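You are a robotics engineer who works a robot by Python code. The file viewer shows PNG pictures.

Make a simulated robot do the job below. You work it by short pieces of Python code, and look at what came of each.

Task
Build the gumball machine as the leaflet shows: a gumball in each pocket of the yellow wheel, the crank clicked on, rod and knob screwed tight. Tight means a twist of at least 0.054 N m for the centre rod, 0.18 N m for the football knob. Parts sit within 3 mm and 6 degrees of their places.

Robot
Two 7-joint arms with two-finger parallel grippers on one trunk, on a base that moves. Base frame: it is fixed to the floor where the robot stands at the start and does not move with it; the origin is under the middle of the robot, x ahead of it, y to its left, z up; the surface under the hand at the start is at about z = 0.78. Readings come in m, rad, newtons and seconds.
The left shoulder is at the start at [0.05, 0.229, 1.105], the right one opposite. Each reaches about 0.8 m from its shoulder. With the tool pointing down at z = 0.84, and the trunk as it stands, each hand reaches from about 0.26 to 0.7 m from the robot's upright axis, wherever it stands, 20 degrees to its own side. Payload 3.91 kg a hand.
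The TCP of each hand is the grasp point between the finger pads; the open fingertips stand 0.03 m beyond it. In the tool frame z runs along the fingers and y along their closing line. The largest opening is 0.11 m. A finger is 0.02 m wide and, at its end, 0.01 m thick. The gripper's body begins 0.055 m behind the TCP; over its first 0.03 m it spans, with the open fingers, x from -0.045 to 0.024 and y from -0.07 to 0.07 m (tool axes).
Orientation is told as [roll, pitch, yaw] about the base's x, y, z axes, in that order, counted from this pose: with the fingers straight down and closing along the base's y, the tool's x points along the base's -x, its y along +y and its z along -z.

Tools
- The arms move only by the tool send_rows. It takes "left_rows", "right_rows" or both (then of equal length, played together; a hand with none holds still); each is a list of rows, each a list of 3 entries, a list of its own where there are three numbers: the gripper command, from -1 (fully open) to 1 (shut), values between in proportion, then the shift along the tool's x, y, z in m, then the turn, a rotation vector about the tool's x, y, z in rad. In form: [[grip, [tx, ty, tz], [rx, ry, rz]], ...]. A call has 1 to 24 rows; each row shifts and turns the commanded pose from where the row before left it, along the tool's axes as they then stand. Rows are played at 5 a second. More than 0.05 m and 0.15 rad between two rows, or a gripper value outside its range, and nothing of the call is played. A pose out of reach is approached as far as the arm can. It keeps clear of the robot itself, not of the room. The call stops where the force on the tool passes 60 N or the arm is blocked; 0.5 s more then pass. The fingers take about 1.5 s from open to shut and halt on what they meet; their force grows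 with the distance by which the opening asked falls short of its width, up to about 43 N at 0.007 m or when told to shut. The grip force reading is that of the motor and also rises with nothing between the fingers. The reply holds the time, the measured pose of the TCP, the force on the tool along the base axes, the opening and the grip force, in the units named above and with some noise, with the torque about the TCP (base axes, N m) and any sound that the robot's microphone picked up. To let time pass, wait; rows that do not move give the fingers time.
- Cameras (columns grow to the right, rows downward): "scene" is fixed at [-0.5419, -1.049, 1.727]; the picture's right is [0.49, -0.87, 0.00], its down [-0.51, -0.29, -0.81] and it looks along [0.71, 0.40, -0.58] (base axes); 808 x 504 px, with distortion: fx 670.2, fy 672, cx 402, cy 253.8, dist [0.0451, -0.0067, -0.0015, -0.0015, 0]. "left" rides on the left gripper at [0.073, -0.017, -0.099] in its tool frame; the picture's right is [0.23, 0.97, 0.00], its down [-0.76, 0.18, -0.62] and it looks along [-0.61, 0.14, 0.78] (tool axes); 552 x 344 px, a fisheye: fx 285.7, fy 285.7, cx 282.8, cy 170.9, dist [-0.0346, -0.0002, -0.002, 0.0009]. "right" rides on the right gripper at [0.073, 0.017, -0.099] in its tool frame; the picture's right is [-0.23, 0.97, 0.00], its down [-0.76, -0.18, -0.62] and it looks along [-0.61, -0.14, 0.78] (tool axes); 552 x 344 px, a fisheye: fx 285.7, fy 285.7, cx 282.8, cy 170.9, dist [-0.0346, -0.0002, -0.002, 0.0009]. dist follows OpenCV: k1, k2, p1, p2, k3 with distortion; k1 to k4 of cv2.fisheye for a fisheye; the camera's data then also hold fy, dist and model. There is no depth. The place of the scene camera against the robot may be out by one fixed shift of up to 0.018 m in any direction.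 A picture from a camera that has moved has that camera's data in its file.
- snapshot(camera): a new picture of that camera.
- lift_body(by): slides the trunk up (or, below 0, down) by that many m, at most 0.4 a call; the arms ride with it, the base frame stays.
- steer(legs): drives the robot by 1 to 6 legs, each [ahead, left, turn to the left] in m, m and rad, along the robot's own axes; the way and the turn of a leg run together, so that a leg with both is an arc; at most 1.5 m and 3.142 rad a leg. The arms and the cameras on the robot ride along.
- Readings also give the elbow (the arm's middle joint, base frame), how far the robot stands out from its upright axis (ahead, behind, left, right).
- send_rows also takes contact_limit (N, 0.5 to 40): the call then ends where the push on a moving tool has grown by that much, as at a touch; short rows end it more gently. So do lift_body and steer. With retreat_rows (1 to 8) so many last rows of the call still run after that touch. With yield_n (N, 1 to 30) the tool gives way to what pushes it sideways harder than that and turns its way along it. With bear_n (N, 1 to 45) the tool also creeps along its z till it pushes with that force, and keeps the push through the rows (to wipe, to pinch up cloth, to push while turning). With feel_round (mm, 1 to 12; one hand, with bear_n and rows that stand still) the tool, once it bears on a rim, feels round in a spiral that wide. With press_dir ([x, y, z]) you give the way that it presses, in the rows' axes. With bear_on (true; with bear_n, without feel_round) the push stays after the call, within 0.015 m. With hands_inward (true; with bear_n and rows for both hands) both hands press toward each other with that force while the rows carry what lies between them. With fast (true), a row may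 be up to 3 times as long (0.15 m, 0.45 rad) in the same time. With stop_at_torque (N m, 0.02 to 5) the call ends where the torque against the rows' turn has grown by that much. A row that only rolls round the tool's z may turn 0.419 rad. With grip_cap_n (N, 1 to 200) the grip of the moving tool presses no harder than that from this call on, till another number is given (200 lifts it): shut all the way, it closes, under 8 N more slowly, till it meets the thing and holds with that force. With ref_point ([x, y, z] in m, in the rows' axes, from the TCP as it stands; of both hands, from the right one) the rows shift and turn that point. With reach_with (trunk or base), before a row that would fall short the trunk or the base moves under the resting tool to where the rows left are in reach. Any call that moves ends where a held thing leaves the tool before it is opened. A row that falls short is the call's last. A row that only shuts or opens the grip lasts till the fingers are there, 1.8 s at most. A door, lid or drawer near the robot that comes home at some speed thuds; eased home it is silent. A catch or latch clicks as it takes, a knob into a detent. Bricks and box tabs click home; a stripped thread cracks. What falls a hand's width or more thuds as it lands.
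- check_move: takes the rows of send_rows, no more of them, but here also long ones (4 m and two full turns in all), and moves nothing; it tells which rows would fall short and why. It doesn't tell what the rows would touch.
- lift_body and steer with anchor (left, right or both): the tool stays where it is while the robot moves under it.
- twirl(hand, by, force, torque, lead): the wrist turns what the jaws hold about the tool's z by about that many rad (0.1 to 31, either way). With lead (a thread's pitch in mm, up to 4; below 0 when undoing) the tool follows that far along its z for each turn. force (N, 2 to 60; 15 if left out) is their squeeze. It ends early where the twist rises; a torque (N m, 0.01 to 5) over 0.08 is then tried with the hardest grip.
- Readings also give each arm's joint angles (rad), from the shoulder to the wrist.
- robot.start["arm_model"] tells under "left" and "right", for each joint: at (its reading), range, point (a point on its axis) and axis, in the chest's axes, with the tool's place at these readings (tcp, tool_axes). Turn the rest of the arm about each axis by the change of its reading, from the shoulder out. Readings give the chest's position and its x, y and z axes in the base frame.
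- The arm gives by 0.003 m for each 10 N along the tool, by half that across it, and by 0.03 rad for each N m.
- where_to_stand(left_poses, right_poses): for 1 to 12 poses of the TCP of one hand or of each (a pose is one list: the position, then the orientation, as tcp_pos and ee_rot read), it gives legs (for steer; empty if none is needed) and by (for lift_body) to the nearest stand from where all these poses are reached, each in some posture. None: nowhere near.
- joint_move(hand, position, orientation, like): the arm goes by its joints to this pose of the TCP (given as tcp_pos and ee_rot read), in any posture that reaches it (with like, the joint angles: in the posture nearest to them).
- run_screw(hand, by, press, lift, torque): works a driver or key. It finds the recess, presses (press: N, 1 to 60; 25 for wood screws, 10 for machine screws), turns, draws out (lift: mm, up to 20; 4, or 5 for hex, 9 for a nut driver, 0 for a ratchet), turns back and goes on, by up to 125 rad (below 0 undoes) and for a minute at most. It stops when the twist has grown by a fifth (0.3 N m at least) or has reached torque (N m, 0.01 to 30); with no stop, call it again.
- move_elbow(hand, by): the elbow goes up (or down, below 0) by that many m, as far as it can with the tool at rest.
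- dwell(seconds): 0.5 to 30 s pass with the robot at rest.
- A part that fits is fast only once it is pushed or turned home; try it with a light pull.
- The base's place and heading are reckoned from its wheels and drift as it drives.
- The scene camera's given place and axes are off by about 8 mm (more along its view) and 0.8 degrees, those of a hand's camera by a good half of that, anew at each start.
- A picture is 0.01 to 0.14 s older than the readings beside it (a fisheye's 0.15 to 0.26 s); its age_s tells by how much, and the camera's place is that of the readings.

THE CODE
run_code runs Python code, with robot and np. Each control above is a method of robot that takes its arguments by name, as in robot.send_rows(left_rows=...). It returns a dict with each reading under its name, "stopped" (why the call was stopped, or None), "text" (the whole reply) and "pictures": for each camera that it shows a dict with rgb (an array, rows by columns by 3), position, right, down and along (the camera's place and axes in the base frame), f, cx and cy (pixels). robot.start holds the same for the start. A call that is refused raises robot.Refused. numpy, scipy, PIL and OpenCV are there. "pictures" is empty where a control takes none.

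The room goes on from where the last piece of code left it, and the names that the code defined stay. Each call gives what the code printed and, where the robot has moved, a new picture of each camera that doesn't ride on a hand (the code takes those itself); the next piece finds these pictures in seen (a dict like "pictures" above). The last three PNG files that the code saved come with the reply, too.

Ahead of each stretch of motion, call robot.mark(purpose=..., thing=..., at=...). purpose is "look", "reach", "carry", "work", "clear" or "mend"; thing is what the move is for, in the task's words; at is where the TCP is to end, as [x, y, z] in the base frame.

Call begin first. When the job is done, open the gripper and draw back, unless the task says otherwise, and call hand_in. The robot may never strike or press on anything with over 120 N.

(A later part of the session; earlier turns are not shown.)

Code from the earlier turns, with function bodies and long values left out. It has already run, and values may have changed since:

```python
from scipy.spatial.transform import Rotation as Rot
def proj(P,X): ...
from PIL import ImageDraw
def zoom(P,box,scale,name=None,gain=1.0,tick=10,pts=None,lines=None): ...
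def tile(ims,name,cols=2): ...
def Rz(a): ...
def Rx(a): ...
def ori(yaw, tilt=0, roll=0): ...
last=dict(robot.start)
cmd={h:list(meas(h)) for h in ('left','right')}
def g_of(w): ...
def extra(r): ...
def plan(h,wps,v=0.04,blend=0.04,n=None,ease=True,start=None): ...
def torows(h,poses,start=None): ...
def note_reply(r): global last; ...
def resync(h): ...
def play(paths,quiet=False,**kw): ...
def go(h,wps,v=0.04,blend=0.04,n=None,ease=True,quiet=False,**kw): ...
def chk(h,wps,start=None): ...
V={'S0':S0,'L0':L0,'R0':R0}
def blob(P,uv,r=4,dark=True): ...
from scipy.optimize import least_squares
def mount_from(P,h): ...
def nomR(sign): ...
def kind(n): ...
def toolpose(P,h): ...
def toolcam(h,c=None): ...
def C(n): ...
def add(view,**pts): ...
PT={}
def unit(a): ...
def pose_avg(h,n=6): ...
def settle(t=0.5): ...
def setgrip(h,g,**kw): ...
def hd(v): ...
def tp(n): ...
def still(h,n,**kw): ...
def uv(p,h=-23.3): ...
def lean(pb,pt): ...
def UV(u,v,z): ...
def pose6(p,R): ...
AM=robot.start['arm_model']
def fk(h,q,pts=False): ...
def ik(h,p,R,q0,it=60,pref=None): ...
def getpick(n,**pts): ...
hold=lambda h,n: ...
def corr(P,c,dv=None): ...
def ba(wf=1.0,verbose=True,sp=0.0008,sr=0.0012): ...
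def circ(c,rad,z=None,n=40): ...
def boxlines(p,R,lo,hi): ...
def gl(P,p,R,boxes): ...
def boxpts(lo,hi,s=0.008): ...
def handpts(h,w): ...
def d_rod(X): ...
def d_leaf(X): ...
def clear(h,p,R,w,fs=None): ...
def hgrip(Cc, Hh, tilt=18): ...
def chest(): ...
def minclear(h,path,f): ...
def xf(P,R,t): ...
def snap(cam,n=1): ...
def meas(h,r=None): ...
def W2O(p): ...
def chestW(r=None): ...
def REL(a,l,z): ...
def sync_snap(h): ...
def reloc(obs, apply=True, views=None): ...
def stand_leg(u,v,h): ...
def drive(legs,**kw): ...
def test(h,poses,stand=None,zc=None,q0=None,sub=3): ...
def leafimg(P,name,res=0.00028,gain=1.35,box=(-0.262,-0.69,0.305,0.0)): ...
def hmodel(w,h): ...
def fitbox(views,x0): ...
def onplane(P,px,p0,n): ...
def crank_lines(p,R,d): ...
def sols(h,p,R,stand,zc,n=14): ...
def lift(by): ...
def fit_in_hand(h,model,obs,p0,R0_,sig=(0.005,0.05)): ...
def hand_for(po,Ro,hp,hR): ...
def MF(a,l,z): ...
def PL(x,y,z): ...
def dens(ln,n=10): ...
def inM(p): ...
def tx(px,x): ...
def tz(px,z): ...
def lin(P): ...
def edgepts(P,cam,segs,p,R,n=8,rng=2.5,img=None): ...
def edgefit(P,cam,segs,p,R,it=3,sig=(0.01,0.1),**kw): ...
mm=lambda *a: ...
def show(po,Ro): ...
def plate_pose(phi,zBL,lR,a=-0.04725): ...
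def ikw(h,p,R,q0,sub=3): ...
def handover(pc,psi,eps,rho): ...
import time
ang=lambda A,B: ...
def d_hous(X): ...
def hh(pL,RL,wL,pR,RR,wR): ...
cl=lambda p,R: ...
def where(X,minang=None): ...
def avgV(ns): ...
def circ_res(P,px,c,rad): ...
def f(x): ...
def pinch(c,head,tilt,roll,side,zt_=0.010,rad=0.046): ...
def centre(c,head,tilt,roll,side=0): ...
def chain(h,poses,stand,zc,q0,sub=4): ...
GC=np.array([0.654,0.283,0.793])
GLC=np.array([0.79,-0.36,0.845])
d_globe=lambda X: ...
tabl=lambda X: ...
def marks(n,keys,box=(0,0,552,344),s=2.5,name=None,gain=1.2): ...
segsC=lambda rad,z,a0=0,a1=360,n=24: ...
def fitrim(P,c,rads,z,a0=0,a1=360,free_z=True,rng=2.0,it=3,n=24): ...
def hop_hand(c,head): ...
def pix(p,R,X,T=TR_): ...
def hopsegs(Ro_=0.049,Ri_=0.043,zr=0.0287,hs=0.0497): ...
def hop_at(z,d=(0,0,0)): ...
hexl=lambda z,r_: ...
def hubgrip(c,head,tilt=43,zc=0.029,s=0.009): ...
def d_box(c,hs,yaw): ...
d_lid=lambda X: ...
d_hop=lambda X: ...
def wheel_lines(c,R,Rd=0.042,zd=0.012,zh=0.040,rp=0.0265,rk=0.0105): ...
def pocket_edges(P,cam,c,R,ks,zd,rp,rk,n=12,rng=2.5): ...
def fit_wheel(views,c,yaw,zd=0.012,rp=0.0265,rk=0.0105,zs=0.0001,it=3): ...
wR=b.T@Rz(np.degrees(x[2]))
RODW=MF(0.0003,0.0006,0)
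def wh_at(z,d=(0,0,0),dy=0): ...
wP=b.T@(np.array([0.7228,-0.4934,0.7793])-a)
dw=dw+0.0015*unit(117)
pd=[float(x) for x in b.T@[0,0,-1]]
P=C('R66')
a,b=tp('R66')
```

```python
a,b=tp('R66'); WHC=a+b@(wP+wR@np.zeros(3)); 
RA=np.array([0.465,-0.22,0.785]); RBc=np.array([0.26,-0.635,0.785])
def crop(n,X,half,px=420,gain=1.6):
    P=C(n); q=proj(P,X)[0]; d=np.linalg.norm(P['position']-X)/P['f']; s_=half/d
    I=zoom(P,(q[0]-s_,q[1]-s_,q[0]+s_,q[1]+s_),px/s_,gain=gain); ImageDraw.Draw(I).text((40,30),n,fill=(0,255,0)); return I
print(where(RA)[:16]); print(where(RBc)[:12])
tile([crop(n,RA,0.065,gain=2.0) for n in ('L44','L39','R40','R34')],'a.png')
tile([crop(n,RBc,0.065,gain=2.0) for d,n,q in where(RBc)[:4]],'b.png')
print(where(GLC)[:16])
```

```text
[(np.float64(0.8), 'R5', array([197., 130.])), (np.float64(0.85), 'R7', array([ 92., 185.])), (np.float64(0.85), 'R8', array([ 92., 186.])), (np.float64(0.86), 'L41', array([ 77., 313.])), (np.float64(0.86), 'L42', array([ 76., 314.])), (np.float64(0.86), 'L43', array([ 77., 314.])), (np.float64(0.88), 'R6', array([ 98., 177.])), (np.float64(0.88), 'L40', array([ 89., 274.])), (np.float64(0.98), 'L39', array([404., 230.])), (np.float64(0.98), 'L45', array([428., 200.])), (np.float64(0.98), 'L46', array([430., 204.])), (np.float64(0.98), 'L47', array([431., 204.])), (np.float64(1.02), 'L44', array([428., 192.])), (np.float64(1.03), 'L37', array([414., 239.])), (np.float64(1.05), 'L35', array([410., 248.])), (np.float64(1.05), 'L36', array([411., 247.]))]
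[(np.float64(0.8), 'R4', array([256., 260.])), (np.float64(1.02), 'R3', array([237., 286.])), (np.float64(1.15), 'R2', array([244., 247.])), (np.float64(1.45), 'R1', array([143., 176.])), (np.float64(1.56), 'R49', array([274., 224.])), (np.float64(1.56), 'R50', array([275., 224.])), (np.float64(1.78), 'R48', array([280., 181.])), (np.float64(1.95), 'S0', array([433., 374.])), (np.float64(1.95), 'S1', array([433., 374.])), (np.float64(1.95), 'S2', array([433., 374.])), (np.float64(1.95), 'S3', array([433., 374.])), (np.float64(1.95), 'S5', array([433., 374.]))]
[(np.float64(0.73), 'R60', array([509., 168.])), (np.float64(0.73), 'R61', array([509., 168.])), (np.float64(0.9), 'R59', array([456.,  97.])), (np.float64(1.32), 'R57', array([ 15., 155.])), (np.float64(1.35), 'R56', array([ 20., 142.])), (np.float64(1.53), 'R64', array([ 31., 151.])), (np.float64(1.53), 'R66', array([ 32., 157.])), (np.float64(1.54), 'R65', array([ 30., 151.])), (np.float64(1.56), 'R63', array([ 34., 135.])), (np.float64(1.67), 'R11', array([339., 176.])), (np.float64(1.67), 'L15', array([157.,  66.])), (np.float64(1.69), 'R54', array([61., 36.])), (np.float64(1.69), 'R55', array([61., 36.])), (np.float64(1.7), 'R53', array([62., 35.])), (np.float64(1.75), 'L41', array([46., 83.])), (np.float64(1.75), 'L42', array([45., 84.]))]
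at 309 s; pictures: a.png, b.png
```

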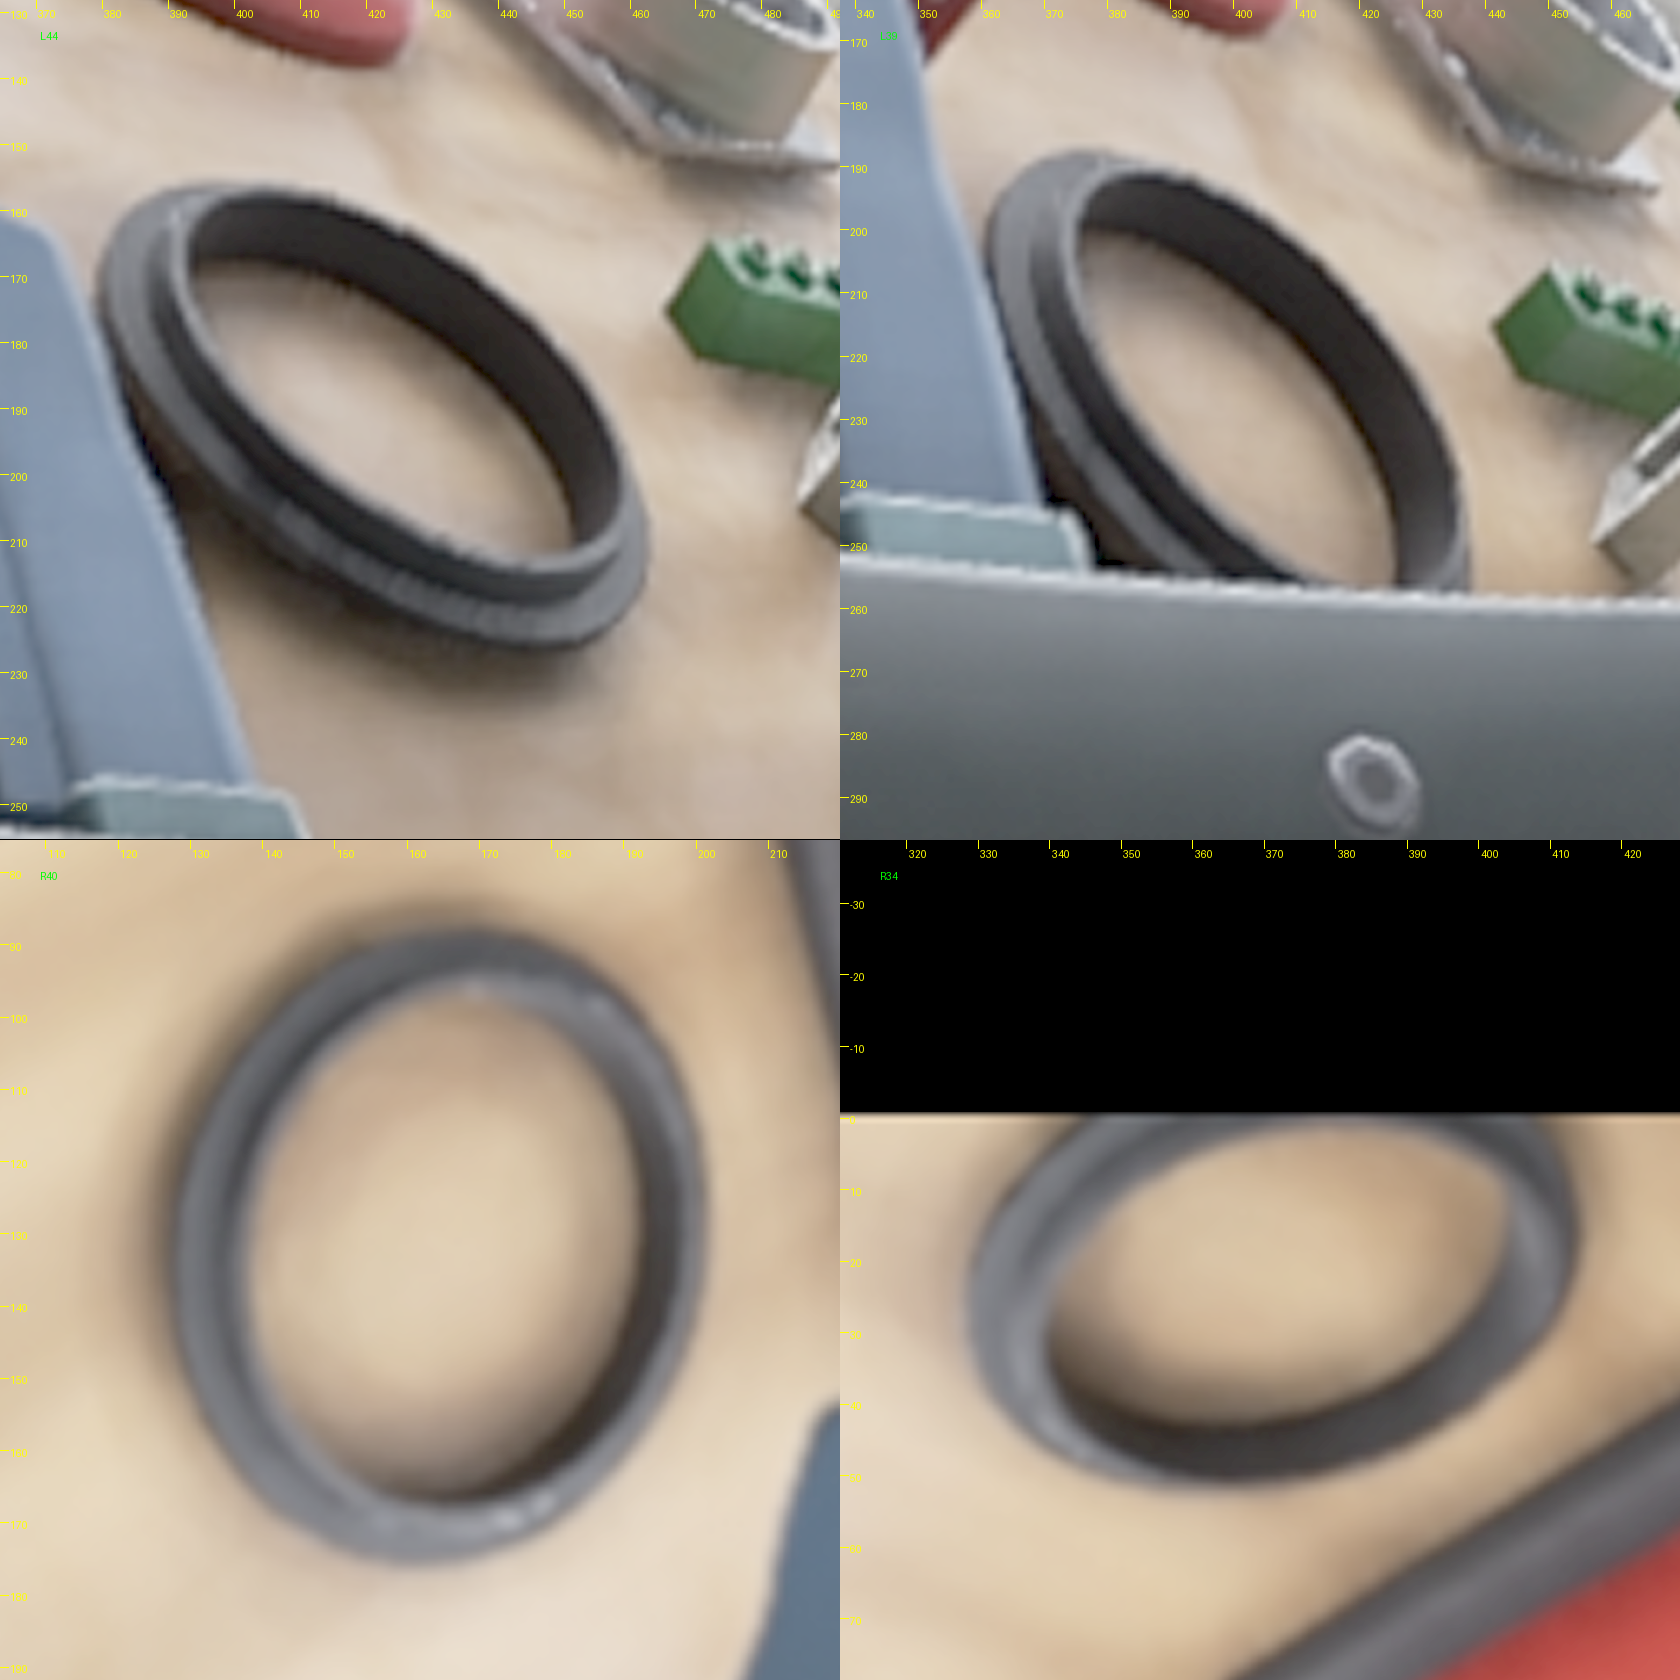

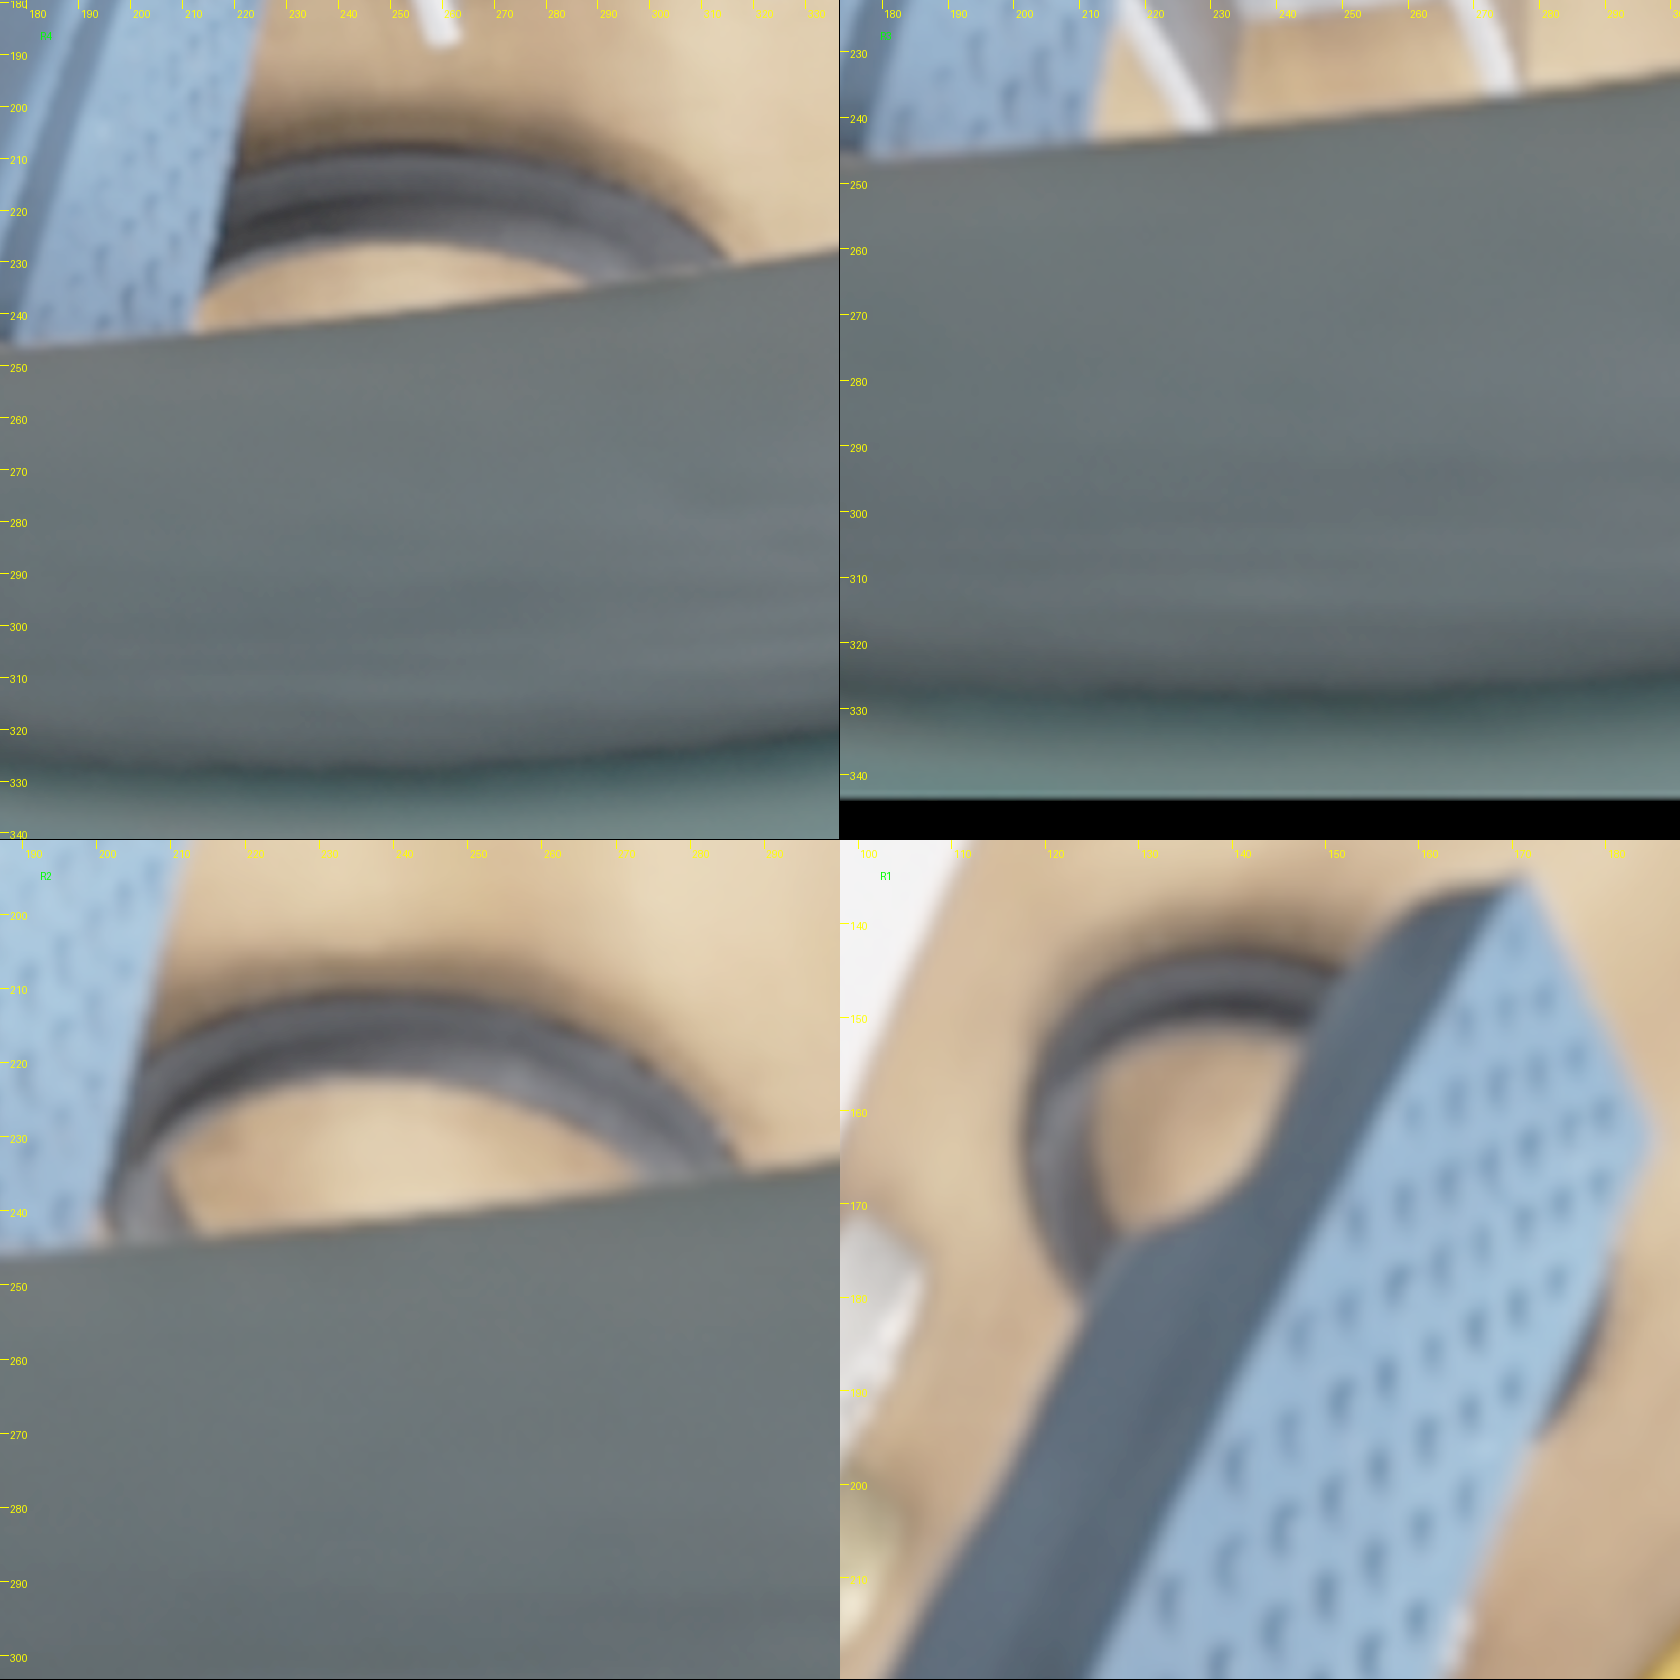

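```python
P44=C('L44'); P40=C('R40')
def f(x):
    c=np.array([x[0],x[1],0]); Rf,zf,Ri_,zt_,zb=x[2:]
    return np.concatenate([circ_res(P44,[(379.3,173),(462.8,211),(445,225.5),(397,155.3),(404,209.3)],c+[0,0,zf],Rf),circ_res(P40,[(128,133),(201.3,128),(168,88),(160,175.2)],c+[0,0,zf],Rf),
      circ_res(P44,[(392.7,170),(403,157.3),(458.3,203),(443,212),(420,201.5)],c+[0,0,zt_],Ri_),circ_res(P40,[(138,133),(170,97),(160,167)],c+[0,0,zt_],Ri_),
      circ_res(P44,[(403,167.3),(430,177.3),(451,203)],c+[0,0,zb],Ri_),circ_res(P40,[(192.3,128)],c+[0,0,zb],Ri_),[(zb-0.78)/0.0005]])
s=least_squares(f,[0.465,-0.22,0.049,0.787,0.04,0.794,0.78],x_scale=0.001); print(np.round(s.x,4),np.round(s.fun,1))
AX=MF(0.0005,0.001,0)
def d_cyl(c,rad,z1,z0=0):
    def f(X):
        dr=np.linalg.norm(X[:,:2]-c[:2],axis=1)-rad; dz=X[:,2]-z1
        return np.where((dr>0)&(dz>0),np.hypot(dr,dz),np.maximum(dr,dz))
    return f
d_hub=d_cyl(AX,0.0145,0.9275); d_rod2=d_cyl(AX,0.00575,1.099)
def d_rim(X):
    dr=0.0432-np.linalg.norm(X[:,:2]-AX[:2],axis=1); dr=np.maximum(dr,-dr-0.006); dz=X[:,2]-0.9175
    return np.where((dr>0)&(dz>0),np.hypot(dr,dz),np.maximum(dr,dz))
POCK=[151.6,91.6,31.6,-28.4,-88.4,-148.4]
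def ballpose(c,head,tilt,lean,xb=0.004,zb=0.0248):
    R=ori(head,tilt,0)@Rx(lean); return c-R@[xb,0,zb],R
HPL=handpts('left',0.027)
def fing_fine(w): return np.concatenate([boxpts((-0.01,min(s*w/2,s*(w/2+t)),z0),(0.01,max(s*w/2,s*(w/2+t)),z1),0.0015) for s in (-1,1) for t,z0,z1 in ((0.01,0.005,0.03),(0.015,-0.02,0.005))])
FF=fing_fine(0.026)
for tilt in (18,22,26,30):
  for lean in (0,12,20):
    out=[]
    for z in (0.912,0.916,0.92,0.925):
        p,R=ballpose(AX+0.0275*unit(151.6)+[0,0,z],-28.4,tilt,lean); X=p+FF@R.T
        out.append('z%.3f hub %.1f rim %.1f'%(z,1000*d_hub(X).min(),1000*d_rim(X).min()))
    print(tilt,lean,' | '.join(out),' rod',{k:round(1000*d_rod2(p+P_@R.T).min()) for k,P_ in HPL.items()})
```

```text
[ 0.4697 -0.2155  0.0497  0.7868  0.0393  0.7943  0.7808] [ 0.8  0.5 -1.2  1.9  1.7 -0.6 -1.3 -0.3 -1.9  0.5 -0.5 -0.6  0.1 -1.1  1.2  0.2 -1.3 -0.7  1.6  1.  -0.4  1.7]
18 0 z0.912 hub 3.6 rim 0.9 | z0.916 hub 3.6 rim 1.8 | z0.920 hub 3.6 rim 2.9 | z0.925 hub 3.6 rim 4.2  rod {'body': 20, 'block': 0, 'cam': 79, 'fing': 13, 'wrist': 20}
18 12 z0.912 hub 2.1 rim -0.1 | z0.916 hub 2.1 rim 1.1 | z0.920 hub 2.1 rim 2.6 | z0.925 hub 2.1 rim 4.4  rod {'body': 20, 'block': 1, 'cam': 79, 'fing': 11, 'wrist': 26}
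18 20 z0.912 hub 0.9 rim -1.0 | z0.916 hub 0.9 rim 0.4 | z0.920 hub 0.9 rim 2.0 | z0.925 hub 0.9 rim 4.2  rod {'body': 21, 'block': 7, 'cam': 83, 'fing': 10, 'wrist': 34}
22 0 z0.912 hub 3.6 rim 0.5 | z0.916 hub 3.6 rim 1.6 | z0.920 hub 3.6 rim 2.9 | z0.925 hub 3.6 rim 4.5  rod {'body': 26, 'block': 7, 'cam': 87, 'fing': 13, 'wrist': 30}
22 12 z0.912 hub 1.9 rim -0.3 | z0.916 hub 1.9 rim 1.0 | z0.920 hub 1.9 rim 2.5 | z0.925 hub 1.9 rim 4.6  rod {'body': 26, 'block': 7, 'cam': 88, 'fing': 11, 'wrist': 34}
22 20 z0.912 hub 0.7 rim -1.2 | z0.916 hub 0.7 rim 0.3 | z0.920 hub 0.7 rim 1.9 | z0.925 hub 0.7 rim 4.4  rod {'body': 27, 'block': 11, 'cam': 91, 'fing': 10, 'wrist': 41}
26 0 z0.912 hub 3.6 rim -0.2 | z0.916 hub 3.6 rim 1.4 | z0.920 hub 3.6 rim 2.8 | z0.925 hub 3.6 rim 4.6  rod {'body': 32, 'block': 13, 'cam': 95, 'fing': 13, 'wrist': 39}
26 12 z0.912 hub 1.9 rim -0.6 | z0.916 hub 1.9 rim 0.8 | z0.920 hub 1.9 rim 2.4 | z0.925 hub 1.9 rim 4.8  rod {'body': 32, 'block': 14, 'cam': 96, 'fing': 11, 'wrist': 42}
26 20 z0.912 hub 0.5 rim -1.4 | z0.916 hub 0.5 rim 0.2 | z0.920 hub 0.5 rim 1.9 | z0.925 hub 0.5 rim 4.5  rod {'body': 33, 'block': 16, 'cam': 98, 'fing': 10, 'wrist': 49}
30 0 z0.912 hub 3.7 rim -0.5 | z0.916 hub 3.7 rim 1.0 | z0.920 hub 3.7 rim 2.8 | z0.925 hub 3.7 rim 4.9  rod {'body': 37, 'block': 20, 'cam': 103, 'fing': 13, 'wrist': 48}
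30 12 z0.912 hub 1.8 rim -1.2 | z0.916 hub 1.8 rim 0.2 | z0.920 hub 1.8 rim 2.3 | z0.925 hub 1.8 rim 4.8  rod {'body': 38, 'block': 21, 'cam': 104, 'fing': 11, 'wrist': 51}
30 20 z0.912 hub 0.5 rim -1.7 | z0.916 hub 0.5 rim -0.3 | z0.920 hub 0.5 rim 1.7 | z0.925 hub 0.5 rim 4.5  rod {'body': 39, 'block': 22, 'cam': 106, 'fing': 9, 'wrist': 57}
at 309 s; pictures: none, as the robot has not moved
```

```python
cW,AW=chestW(); ST=(0.179,-0.055,-21.2)
def armclear(h,q,f_=None,c=None,A=None):
    c=cW if c is None else c; A=AW if A is None else A
    tc,Rt,Pj,Ax=fk(h,q,True); Pw=Pj@A.T+c; f_=f_ or d_rod2
    fore=np.linspace(Pw[3],Pw[5],25); up=np.linspace(Pw[1],Pw[3],15)
    return round(1000*(f_(fore).min()-0.047)),round(1000*(f_(Pw[5][None])[0]-0.07)),round(1000*(f_(up).min()-0.06))
qL=np.array(last['left_joint angles']); print(qL,last['left_elbow'])
GB={k:PT[k].copy() for k in ('g1','g2','g4','g5','g6')}; GB['g3']=PT['g2']+(PT['g6']-PT['g5'])
for ph in POCK:
    head=(ph+180+220)%360-220
    for lean in (0,-12,12):
        seq=[(GC+[0,0,0.1],ori(-80+(np.clip(head,-150,150)+80)*s_,20,0)) for s_ in (0.5,)]+[ballpose(AX+0.0275*unit(ph)+0.1*unit(66)+[0,0,1.0],-80+(head+80)*0.8,26,lean),ballpose(AX+0.0275*unit(ph)+[0,0,0.96],head,26,lean),ballpose(AX+0.0275*unit(ph)+[0,0,0.921],head,26,lean)]
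        o=chain('left',seq,ST,1.224,qL); x=o[-1]
        print(ph,round(head),lean,np.round(x[0],2),'err',round(x[1]),'m %.2f'%x[2],'elbow',np.round(x[3],2),armclear('left',x[0]))
```

```text
[-0.771  1.253  0.649  1.351  1.873 -1.339 -1.541] [0.3477, 0.3681, 1.1503]
151.6 -28 0 [-1.11  2.46  0.53  2.48  0.62 -0.96  1.98] err 0 m 0.03 elbow [0.44 0.37 1.32] (65, 42, 240)
151.6 -28 -12 [-1.13  2.55  0.67  2.46  0.79 -1.24  2.04] err 53 m 0.02 elbow [0.46 0.35 1.32] (62, 39, 228)
151.6 -28 12 [-1.03  2.28  0.4   2.46  0.5  -0.66  1.87] err 0 m 0.05 elbow [0.4  0.41 1.32] (71, 48, 262)
91.6 -88 0 [-0.91  2.23  0.31  2.23  1.56 -0.34 -0.14] err 0 m 0.24 elbow [0.38 0.42 1.33] (65, 42, 271)
91.6 -88 -12 [-0.96  2.17  0.35  2.37  0.71 -0.5   0.64] err 0 m 0.14 elbow [0.37 0.43 1.31] (71, 48, 271)
91.6 -88 12 [-1.01  2.2   0.44  2.06  2.21 -0.54 -0.79] err 0 m 0.15 elbow [0.38 0.43 1.31] (71, 48, 268)
31.6 -148 0 [-1.13  2.41  0.59  1.79  2.4  -0.88 -1.8 ] err 4 m 0.02 elbow [0.43 0.38 1.31] (68, 45, 243)
31.6 -148 -12 [-1.09  2.27  0.53  1.92  2.34 -0.66 -1.82] err 0 m 0.06 elbow [0.4  0.41 1.3 ] (72, 49, 258)
31.6 -148 12 [-1.13  2.55  0.58  1.65  2.48 -1.07 -1.83] err 31 m 0.02 elbow [0.46 0.35 1.32] (84, 61, 228)
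-28.4 -208 0 [-1.13  2.55  0.76  1.61  2.24 -1.25 -2.5 ] err 106 m 0.02 elbow [0.46 0.35 1.32] (103, 81, 228)
-28.4 -208 -12 [-1.13  2.55  0.68  1.59  2.43 -1.14 -2.68] err 77 m 0.02 elbow [0.46 0.35 1.32] (102, 80, 228)
-28.4 -208 12 [-1.13  2.55  0.82  1.63  2.08 -1.37 -2.36] err 143 m 0.02 elbow [0.46 0.35 1.32] (105, 83, 229)
-88.4 92 0 [ 1.35  0.48 -1.64  1.78  1.4  -1.89  2.98] err 54 m 0.02 elbow [0.49 0.31 1.16] (-12, 45, 123)
-88.4 92 -12 [ 1.92  0.21 -2.44  1.64  2.17 -1.27  2.98] err 7 m 0.02 elbow [0.51 0.24 1.31] (46, 51, 171)
-88.4 92 12 [ 1.05  0.45 -1.36  1.92  0.96 -1.99  2.98] err 94 m 0.02 elbow [0.47 0.3  1.08] (-23, 53, 112)
-148.4 32 0 [ 1.41  0.58 -1.82  2.21  1.03 -1.78  2.6 ] err 0 m 0.23 elbow [0.48 0.34 1.18] (23, 44, 153)
-148.4 32 -12 [ 1.58  0.43 -1.98  2.05  1.33 -1.71  2.62] err 0 m 0.30 elbow [0.51 0.3  1.22] (15, 50, 138)
-148.4 32 12 [ 1.06  0.71 -1.53  2.36  0.64 -1.87  2.42] err 0 m 0.14 elbow [0.43 0.37 1.1 ] (53, 49, 183)
at 309 s; pictures: none, as the robot has not moved
```

```python
def allsols(h,p,R,n=24,c=None,A=None,seed=0):
    c=cW if c is None else c; A=AW if A is None else A
    rg=np.array(AM[h]['range']); g=np.random.default_rng(seed); out=[]
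    for i in range(n):
        q0=rg[:,0]+(rg[:,1]-rg[:,0])*(0.1+0.8*g.random(7))
        q,e,a_=ik(h,A.T@(p-c),A.T@R,q0,it=45)
        if e<0.001 and a_<0.5 and all(abs(q-o[0]).max()>0.25 for o in out): out.append((q,np.minimum(q-rg[:,0],rg[:,1]-q).min()))
    return out
t0=time.time()
for ph in POCK:
    head=ph+180; print('pocket',ph,'head',(head+180)%360-180)
    for q,m in sorted(allsols('left',*ballpose(AX+0.0275*unit(ph)+[0,0,0.921],head,26,0),n=30),key=lambda x:x[0][0]):
        el=uv(AW@fk('left',q,True)[2][3]+cW)[0]; print('    ',np.round(q,2),'m %.2f'%m,np.round(el,2),armclear('left',q))
print(time.time()-t0)
```

```text
pocket 151.6 head -28.399999999999977
     [-1.12  2.45  0.54  2.49 -2.53  0.97 -1.17] m 0.03 [0.44 0.37 1.32] (67, 44, 240)
     [-1.1   2.47  0.51  2.49  0.61 -0.95  2.01] m 0.03 [0.45 0.37 1.32] (67, 44, 240)
     [-0.11  0.05 -0.17  2.49  0.01 -1.92  0.06] m 0.03 [0.21 0.19 0.91] (67, 44, 266)
     [-0.03  0.36 -0.31  2.49  0.22 -1.88  0.4 ] m 0.03 [0.23 0.28 0.93] (67, 44, 264)
     [ 0.12  0.67 -0.52  2.49  0.41 -1.77  0.75] m 0.03 [0.26 0.36 0.98] (67, 44, 262)
     [ 0.37  0.9  -0.8   2.49 -2.61  1.64 -2.14] m 0.03 [0.3  0.41 1.04] (67, 44, 258)
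     [ 0.78  1.04 -1.25  2.49 -2.53  1.49 -1.9 ] m 0.03 [0.34 0.44 1.11] (67, 44, 254)
     [ 1.12  1.07 -1.61  2.49  0.64 -1.38  1.38] m 0.03 [0.36 0.44 1.15] (67, 44, 251)
     [ 1.42  1.04 -1.93  2.49  0.66 -1.29  1.51] m 0.03 [0.38 0.44 1.19] (67, 44, 249)
     [ 1.57  1.   -2.1   2.49 -2.48  1.23 -1.56] m 0.03 [0.4  0.43 1.22] (67, 44, 247)
pocket 91.6 head -88.39999999999998
     [-0.9   2.24  0.29  2.23  1.56 -0.32 -0.14] m 0.25 [0.38 0.42 1.33] (67, 44, 271)
     [-0.85  2.39  0.17  2.23 -1.49  0.16  2.98] m 0.02 [0.4  0.39 1.36] (67, 44, 268)
     [-0.82  2.55  0.07  2.23 -2.84 -0.02 -1.88] m 0.02 [0.42 0.35 1.39] (67, 44, 263)
     [-0.82  2.55  0.07  2.23  0.37  0.02  1.19] m 0.02 [0.42 0.35 1.39] (67, 44, 263)
     [ 0.07  0.55 -0.05  2.23 -2.15  1.8   2.54] m 0.21 [0.25 0.34 0.96] (67, 44, 262)
     [ 0.09  0.75 -0.17  2.23  1.1  -1.62 -0.5 ] m 0.28 [0.26 0.38 1.  ] (67, 44, 268)
     [ 1.1   1.29 -1.47  2.23  1.36 -0.94 -0.25] m 0.28 [0.31 0.47 1.18] (67, 44, 276)
     [ 1.22  1.29 -1.6   2.23 -1.77  0.9   2.9 ] m 0.10 [0.31 0.47 1.19] (67, 44, 276)
     [ 1.58  1.27 -2.    2.23 -1.74  0.8   2.92] m 0.08 [0.32 0.47 1.22] (67, 44, 276)
pocket 31.6 head -148.39999999999998
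     [-1.09  2.46  0.5   1.8  -0.65  0.83  1.27] m 0.06 [0.44 0.37 1.32] (67, 44, 242)
     [ 0.85  0.92 -0.98  1.8   1.62 -1.6  -1.46] m 0.40 [0.37 0.42 1.1 ] (67, 44, 233)
     [ 0.86  0.92 -0.99  1.8  -1.52  1.59  1.69] m 0.41 [0.37 0.42 1.1 ] (67, 44, 233)
     [ 1.07  0.98 -1.27  1.8   1.73 -1.46 -1.47] m 0.55 [0.38 0.43 1.14] (67, 44, 237)
     [ 1.6   0.96 -1.96  1.8  -1.15  1.16  1.58] m 0.60 [0.41 0.43 1.22] (67, 44, 243)
pocket -28.4 head 151.60000000000002
     [ 1.36  0.64 -1.61  1.59  1.73 -1.71 -2.31] m 0.29 [0.47 0.35 1.17] (36, 44, 166)
     [ 1.41  0.64 -1.69  1.59 -1.37  1.67  0.82] m 0.34 [0.47 0.35 1.18] (37, 44, 169)
     [ 1.65  0.58 -2.03  1.59 -1.17  1.47  0.76] m 0.53 [0.49 0.34 1.24] (45, 44, 178)
pocket -88.4 head 91.60000000000002
     [ 1.55  0.45 -1.9   1.79  1.56 -1.69 -2.97] m 0.03 [0.51 0.3  1.21] (6, 44, 137)
     [ 1.57  0.44 -1.92  1.79 -1.57  1.68  0.17] m 0.33 [0.51 0.3  1.22] (8, 44, 138)
pocket -148.4 head 31.599999999999994
     [-0.02 -0.35 -0.37  2.22  2.28  1.98 -2.36] m 0.02 [0.24 0.06 0.94] (67, 44, 250)
     [-0.02 -0.35 -0.37  2.22 -0.86 -1.98  0.78] m 0.02 [0.24 0.06 0.94] (67, 44, 250)
     [ 1.56  0.54 -1.97  2.22 -2.04  1.66 -0.47] m 0.29 [0.49 0.33 1.21] (28, 44, 157)
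     [ 1.56  0.53 -1.98  2.22  1.1  -1.66  2.67] m 0.29 [0.49 0.33 1.21] (28, 44, 157)
4.789554119110107
at 309 s; pictures: none, as the robot has not moved
```

```python
def ik_q1(h,p,R,q0,c,A,it=40):
    q,e,a_=ik(h,A.T@(p-c),A.T@R,q0,it=it); rg=np.array(AM[h]['range']); return q,e*1000+3*a_,np.minimum(q-rg[:,0],rg[:,1]-q).min()
for hb_,zc in ((-3,1.224),(8,1.224),(-3,1.275)):
    c=np.r_[cW[:2],zc]; A=Rz(hb_); print('== heading',hb_,zc)
    for ph,dl,zb in ((91.6,0,.921),(31.6,0,.921),(-28.4,0,.921),(-28.4,45,.933),(151.6,0,.921),(-148.4,0,.921),(-88.4,0,.921),(-88.4,-45,.933)):
        head=ph+180+dl; p,R=ballpose(AX+0.0275*unit(ph)+[0,0,zb],head,26 if dl==0 else 31,0,xb=0.004 if dl==0 else -0.004)
        S=[s_ for s_ in allsols('left',p,R,n=16,c=c,A=A) if s_[0][4]>0 and s_[0][5]<0]
        S.sort(key=lambda x:x[0][0])
        print(ph,round((head+180)%360-180),' || '.join('%s m%.2f %d'%(np.round(q,1),m,armclear('left',q,c=c,A=A)[0]) for q,m in S[:1]+S[-2:]))
```

```text
== heading -3 1.224
91.6 -88 [ 0.8  0.7 -1.   2.   1.2 -1.4 -0.5] m0.54 67 || [ 0.8  0.7 -1.   2.   1.2 -1.4 -0.5] m0.54 67 || [ 1.   0.8 -1.2  2.   1.3 -1.2 -0.4] m0.54 67
31.6 -148 [ 1.2  0.5 -1.3  1.5  1.7 -1.6 -1.6] m0.41 66 || [ 1.2  0.5 -1.3  1.5  1.7 -1.6 -1.6] m0.41 66
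-28.4 152 [ 1.4  0.1 -1.7  1.2  1.7 -1.8 -2.5] m0.24 19 || [ 1.4  0.1 -1.7  1.2  1.7 -1.8 -2.5] m0.24 19
-28.4 -163 [ 1.3  0.3 -1.4  1.2  1.8 -1.7 -1.9] m0.31 64 || [ 1.3  0.3 -1.4  1.2  1.8 -1.7 -1.9] m0.31 64
151.6 -28 [ 1.   0.7 -1.4  2.2  0.7 -1.5  1.1] m0.27 67 || [ 1.   0.7 -1.4  2.2  0.7 -1.5  1.1] m0.27 67
-148.4 32 
-88.4 92 
-88.4 47 
== heading 8 1.224
91.6 -88 [ 1.   0.5 -1.2  1.8  1.3 -1.4 -0.5] m0.65 67 || [ 1.   0.5 -1.2  1.8  1.3 -1.4 -0.5] m0.65 67
31.6 -148 [ 1.2  0.2 -1.4  1.2  1.7 -1.6 -1.7] m0.36 64 || [ 1.2  0.2 -1.4  1.2  1.7 -1.6 -1.7] m0.36 64
-28.4 152 [ 1.4 -0.2 -1.7  0.9  1.7 -1.8 -2.7] m0.19 3 || [ 1.4 -0.2 -1.7  0.9  1.7 -1.8 -2.7] m0.19 3
-28.4 -163 [ 1.3 -0.  -1.4  0.9  1.8 -1.8 -2.1] m0.24 51 || [ 1.3 -0.  -1.4  0.9  1.8 -1.8 -2.1] m0.24 51
151.6 -28 [ 1.   0.4 -1.4  2.1  0.7 -1.5  0.9] m0.43 67 || [ 1.   0.4 -1.4  2.1  0.7 -1.5  0.9] m0.43 67
-148.4 32 
-88.4 92 
-88.4 47 
== heading -3 1.275
91.6 -88 [ 0.6  0.7 -0.9  1.9  1.1 -1.4 -0.6] m0.62 67 || [ 0.6  0.7 -0.9  1.9  1.1 -1.4 -0.6] m0.62 67 || [ 1.   0.8 -1.3  1.9  1.3 -1.1 -0.5] m0.62 67
31.6 -148 [ 1.1  0.5 -1.3  1.4  1.6 -1.5 -1.7] m0.47 66 || [ 1.1  0.5 -1.3  1.4  1.6 -1.5 -1.7] m0.47 66
-28.4 152 [ 1.3  0.1 -1.7  1.1  1.6 -1.7 -2.6] m0.28 19 || [ 1.3  0.1 -1.7  1.1  1.6 -1.7 -2.6] m0.28 19
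-28.4 -163 [ 1.2  0.3 -1.4  1.1  1.7 -1.7 -2. ] m0.35 62 || [ 1.2  0.3 -1.4  1.1  1.7 -1.7 -2. ] m0.35 62
151.6 -28 [ 1.   0.7 -1.5  2.2  0.6 -1.3  1.1] m0.35 67 || [ 1.   0.7 -1.5  2.2  0.6 -1.3  1.1] m0.35 67 || [ 1.4  0.6 -2.   2.2  0.7 -1.1  1.4] m0.35 67
-148.4 32 
-88.4 92 
-88.4 47
at 309 s; pictures: none, as the robot has not moved
```

```python
def ik6(h,p,R,q0,it=30):
    rg=np.array(AM[h]['range']); q=np.array(q0,float)
    for k in range(it):
        tc,Rt,Pj,A_=fk(h,q,True); e=np.r_[p-tc,0.3*Rot.from_matrix(R@Rt.T).as_rotvec()]
        if np.linalg.norm(e)<2e-4: break
        J=np.r_[np.cross(A_,tc-Pj).T,0.3*A_.T][:,1:]; dq=J.T@np.linalg.solve(J@J.T+2e-5*np.eye(6),e); q[1:]+=dq*min(1,0.5/np.abs(dq).max())
    q[6]=(q[6]+np.pi)%(2*np.pi)-np.pi; return q,np.linalg.norm(e)
def sweep(h,p,R,c,A,q1s=(0.4,0.8,1.2,1.5,1.8,2.1),f_=None,sg=1):
    rg=np.array(AM[h]['range']); s=''
    for q1 in q1s:
        best=None
        for q7 in (0,2,-2):
            q,e=ik6(h,A.T@(p-c),A.T@R,[q1,0.6,-q1-0.3,1.7,1.5*sg,-1.4*sg,q7])
            if e<0.001 and q[5]*sg<0.3: best=q; break
        if best is None: s+=' |  --'; continue
        q=best; m=np.minimum(q-rg[:,0],rg[:,1]-q)[:6].min(); s+=' | q2 %.1f q6 %.1f q7 %.1f m%.2f c%d'%(q[1],q[5],q[6],m,armclear(h,q,f_,c,A)[0])
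    return s
for hb_ in (-5,):
    c=cW.copy(); A=Rz(hb_)
    for ph,dl,zb in ((31.6,0,.921),(-28.4,0,.921),(-28.4,45,.933),(91.6,0,.921),(151.6,0,.921),(-148.4,0,.921),(-148.4,-20,.925),(-88.4,0,.921),(-88.4,-45,.933)):
        head=ph+180+dl; p,R=ballpose(AX+0.0275*unit(ph)+[0,0,zb],head,26 if dl==0 else 31,0,xb=0.004 if dl==0 else -0.004)
        print(ph,round((head+180)%360-180),sweep('left',p,R,c,A,(0.8,1.2,1.5,1.8)))
    for head in (-140,-90,-30,30,70):
        print('tray',head,sweep('left',*ballpose(GC,head,12,0),c,A,(0.8,1.2,1.5,1.8)))
```

```text
31.6 -148  | q2 0.3 q6 -2.0 q7 -1.6 m0.03 c61 | q2 0.5 q6 -1.6 q7 -1.6 m0.46 c67 | q2 0.5 q6 -1.3 q7 -1.7 m0.71 c67 | q2 0.4 q6 -1.0 q7 -1.9 m0.28 c67
-28.4 152  | q2 -0.1 q6 -2.4 q7 -2.8 m-0.38 c-29 | q2 0.2 q6 -2.0 q7 -2.5 m0.04 c10 | q2 0.2 q6 -1.7 q7 -2.5 m0.35 c26 | q2 0.0 q6 -1.4 q7 -2.7 m0.20 c38
-28.4 -163  | q2 0.0 q6 -2.2 q7 -2.0 m-0.24 c35 | q2 0.4 q6 -1.7 q7 -1.9 m0.27 c64 | q2 0.4 q6 -1.5 q7 -2.0 m0.54 c71 | q2 0.2 q6 -1.2 q7 -2.2 m0.18 c72
91.6 -88  | q2 0.8 q6 -1.3 q7 -0.4 m0.51 c67 | q2 0.9 q6 -1.1 q7 -0.4 m0.51 c67 | q2 0.8 q6 -0.9 q7 -0.3 m0.51 c67 | q2 0.7 q6 -0.6 q7 -0.4 m0.34 c67
151.6 -28  | q2 0.7 q6 -1.6 q7 1.0 m0.24 c67 | q2 0.7 q6 -1.4 q7 1.2 m0.24 c67 | q2 0.7 q6 -1.2 q7 1.4 m0.24 c67 | q2 0.5 q6 -1.0 q7 1.6 m0.24 c67
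-148.4 32  | q2 0.2 q6 -2.1 q7 1.9 m-0.14 c51 | q2 0.3 q6 -1.9 q7 2.3 m0.10 c39 | q2 0.3 q6 -1.7 q7 2.4 m0.35 c40 | q2 0.1 q6 -1.3 q7 2.6 m0.41 c51
-148.4 12  | q2 0.3 q6 -2.0 q7 1.7 m-0.01 c80 | q2 0.4 q6 -1.8 q7 2.0 m0.18 c69 | q2 0.3 q6 -1.6 q7 2.2 m0.37 c66 | q2 0.1 q6 -1.3 q7 2.4 m0.37 c71
-88.4 92  | q2 -0.0 q6 -2.4 q7 2.6 m-0.36 c-6 | q2 0.1 q6 -2.1 q7 3.0 m-0.04 c-26 | q2 0.1 q6 -1.8 q7 3.1 m0.26 c1 | q2 -0.1 q6 -1.4 q7 3.1 m0.34 c31
-88.4 47  | q2 0.1 q6 -2.3 q7 2.0 m-0.26 c39 | q2 0.1 q6 -2.0 q7 2.4 m-0.03 c18 | q2 0.1 q6 -1.8 q7 2.6 m0.24 c26 | q2 -0.0 q6 -1.4 q7 2.7 m0.37 c50
tray -140  | q2 0.9 q6 -1.5 q7 -2.4 m0.53 c344 | q2 0.9 q6 -1.2 q7 -2.4 m0.79 c348 | q2 0.8 q6 -1.0 q7 -2.5 m0.15 c337 |  --
tray -90  | q2 1.0 q6 -1.2 q7 -1.5 m0.78 c363 | q2 1.0 q6 -1.0 q7 -1.5 m0.80 c364 | q2 1.0 q6 -0.8 q7 -1.7 m0.24 c360 |  --
tray -30  | q2 1.1 q6 -1.0 q7 -0.3 m1.04 c343 | q2 1.1 q6 -0.8 q7 -0.3 m0.78 c343 | q2 1.1 q6 -0.6 q7 -0.3 m0.31 c343 | q2 0.8 q6 -0.3 q7 -0.8 m-0.41 c333
tray 30  | q2 1.1 q6 -1.1 q7 1.0 m0.93 c303 | q2 1.1 q6 -0.9 q7 1.1 m0.79 c303 | q2 1.0 q6 -0.7 q7 1.2 m0.33 c303 | q2 0.7 q6 -0.4 q7 1.1 m-0.32 c303
tray 70  | q2 1.0 q6 -1.3 q7 1.7 m0.73 c290 | q2 1.0 q6 -1.1 q7 1.8 m0.81 c290 | q2 0.9 q6 -0.9 q7 1.8 m0.33 c290 | q2 0.5 q6 -0.4 q7 1.5 m-0.58 c268
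at 309 s; pictures: none, as the robot has not moved
```

```python
a,b=tp('R66'); cmd['right']=[a,b]
RA=np.array([0.4705,-0.2165,0.7945])   # ring A, centre of the tube's top
def ringpinch(c,head,tilt=28,depth=0.0052,rad=0.0405):
    R=ori(head,tilt,0); corner=c-rad*R[:,1]-0.0036*unit(head)-[0,0,depth]
    return corner-R@[0.010,0,0.030],R
pA,RAh=ringpinch(RA,38); pAh=pA-0.085*RAh[:,2]+[0,0,0.02]
wr=[(a-0.06*b[:,2],b,g_of(0.038)),(a-0.075*b[:,2]-0.06*b[:,1],ori(30,38,0),g_of(0.03)),(pAh,RAh,g_of(0.02))]
pa=plan('right',wr,start=(a,b,g_of(0.037)),v=0.035); print(len(pa))
d_mach=lambda X: np.minimum(d_hous(X),d_cyl(AX,0.05,0.9175)(X))
for nm,f_ in (('rod',d_rod2),('mach',d_mach),('tab',tabl)): print(nm,minclear('right',pa,f_).astype(int))
chk('right',wr)
robot.mark(purpose='clear',thing='yellow wheel',at=W2O(wr[0][0]))
setgrip('right',g_of(0.037),quiet=True); V['R67']=snap('right',3)
robot.mark(purpose='reach',thing='black ring',at=W2O(pAh))
r=play({'right':pa})
settle(); V['R68']=snap('right',6); V['S68']=snap('scene',8)
zoom(V['R68'],(0,0,552,344),2.5,'a.png',gain=1.2,tick=20); zoom(V['S68'],(255,100,345,250),6,'b.png',gain=1.4)
```

```text
9
rod [ 12  23  32  57  88 119 149 170 181]
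mach [  2  25  38  45  54  76 105 126 136]
tab [139 163 176 173 158 140 123 110 104]
every row is in reach
  > right joints allow a turn about the tool's z of: [6.283, -1.571]
  > stops so far: 1
t=312.1 stop=None
 right p=[ 0.456  -0.2802  0.9141] rpy=[  0.2 -28.1  36.7] F=[-0.4, 0.1, 0.4] T=[0.0, 0.0, -0.02] open=0.0205 gf=0.1 q=[ 1.69  0.48 -2.25  2.19 -2.39  0.69 -2.06]
  err right [-0.1  2.2 -1.4] [ 0.21  0.07 -0.07]
at 313 s; pictures: scene, a.png, b.png
```

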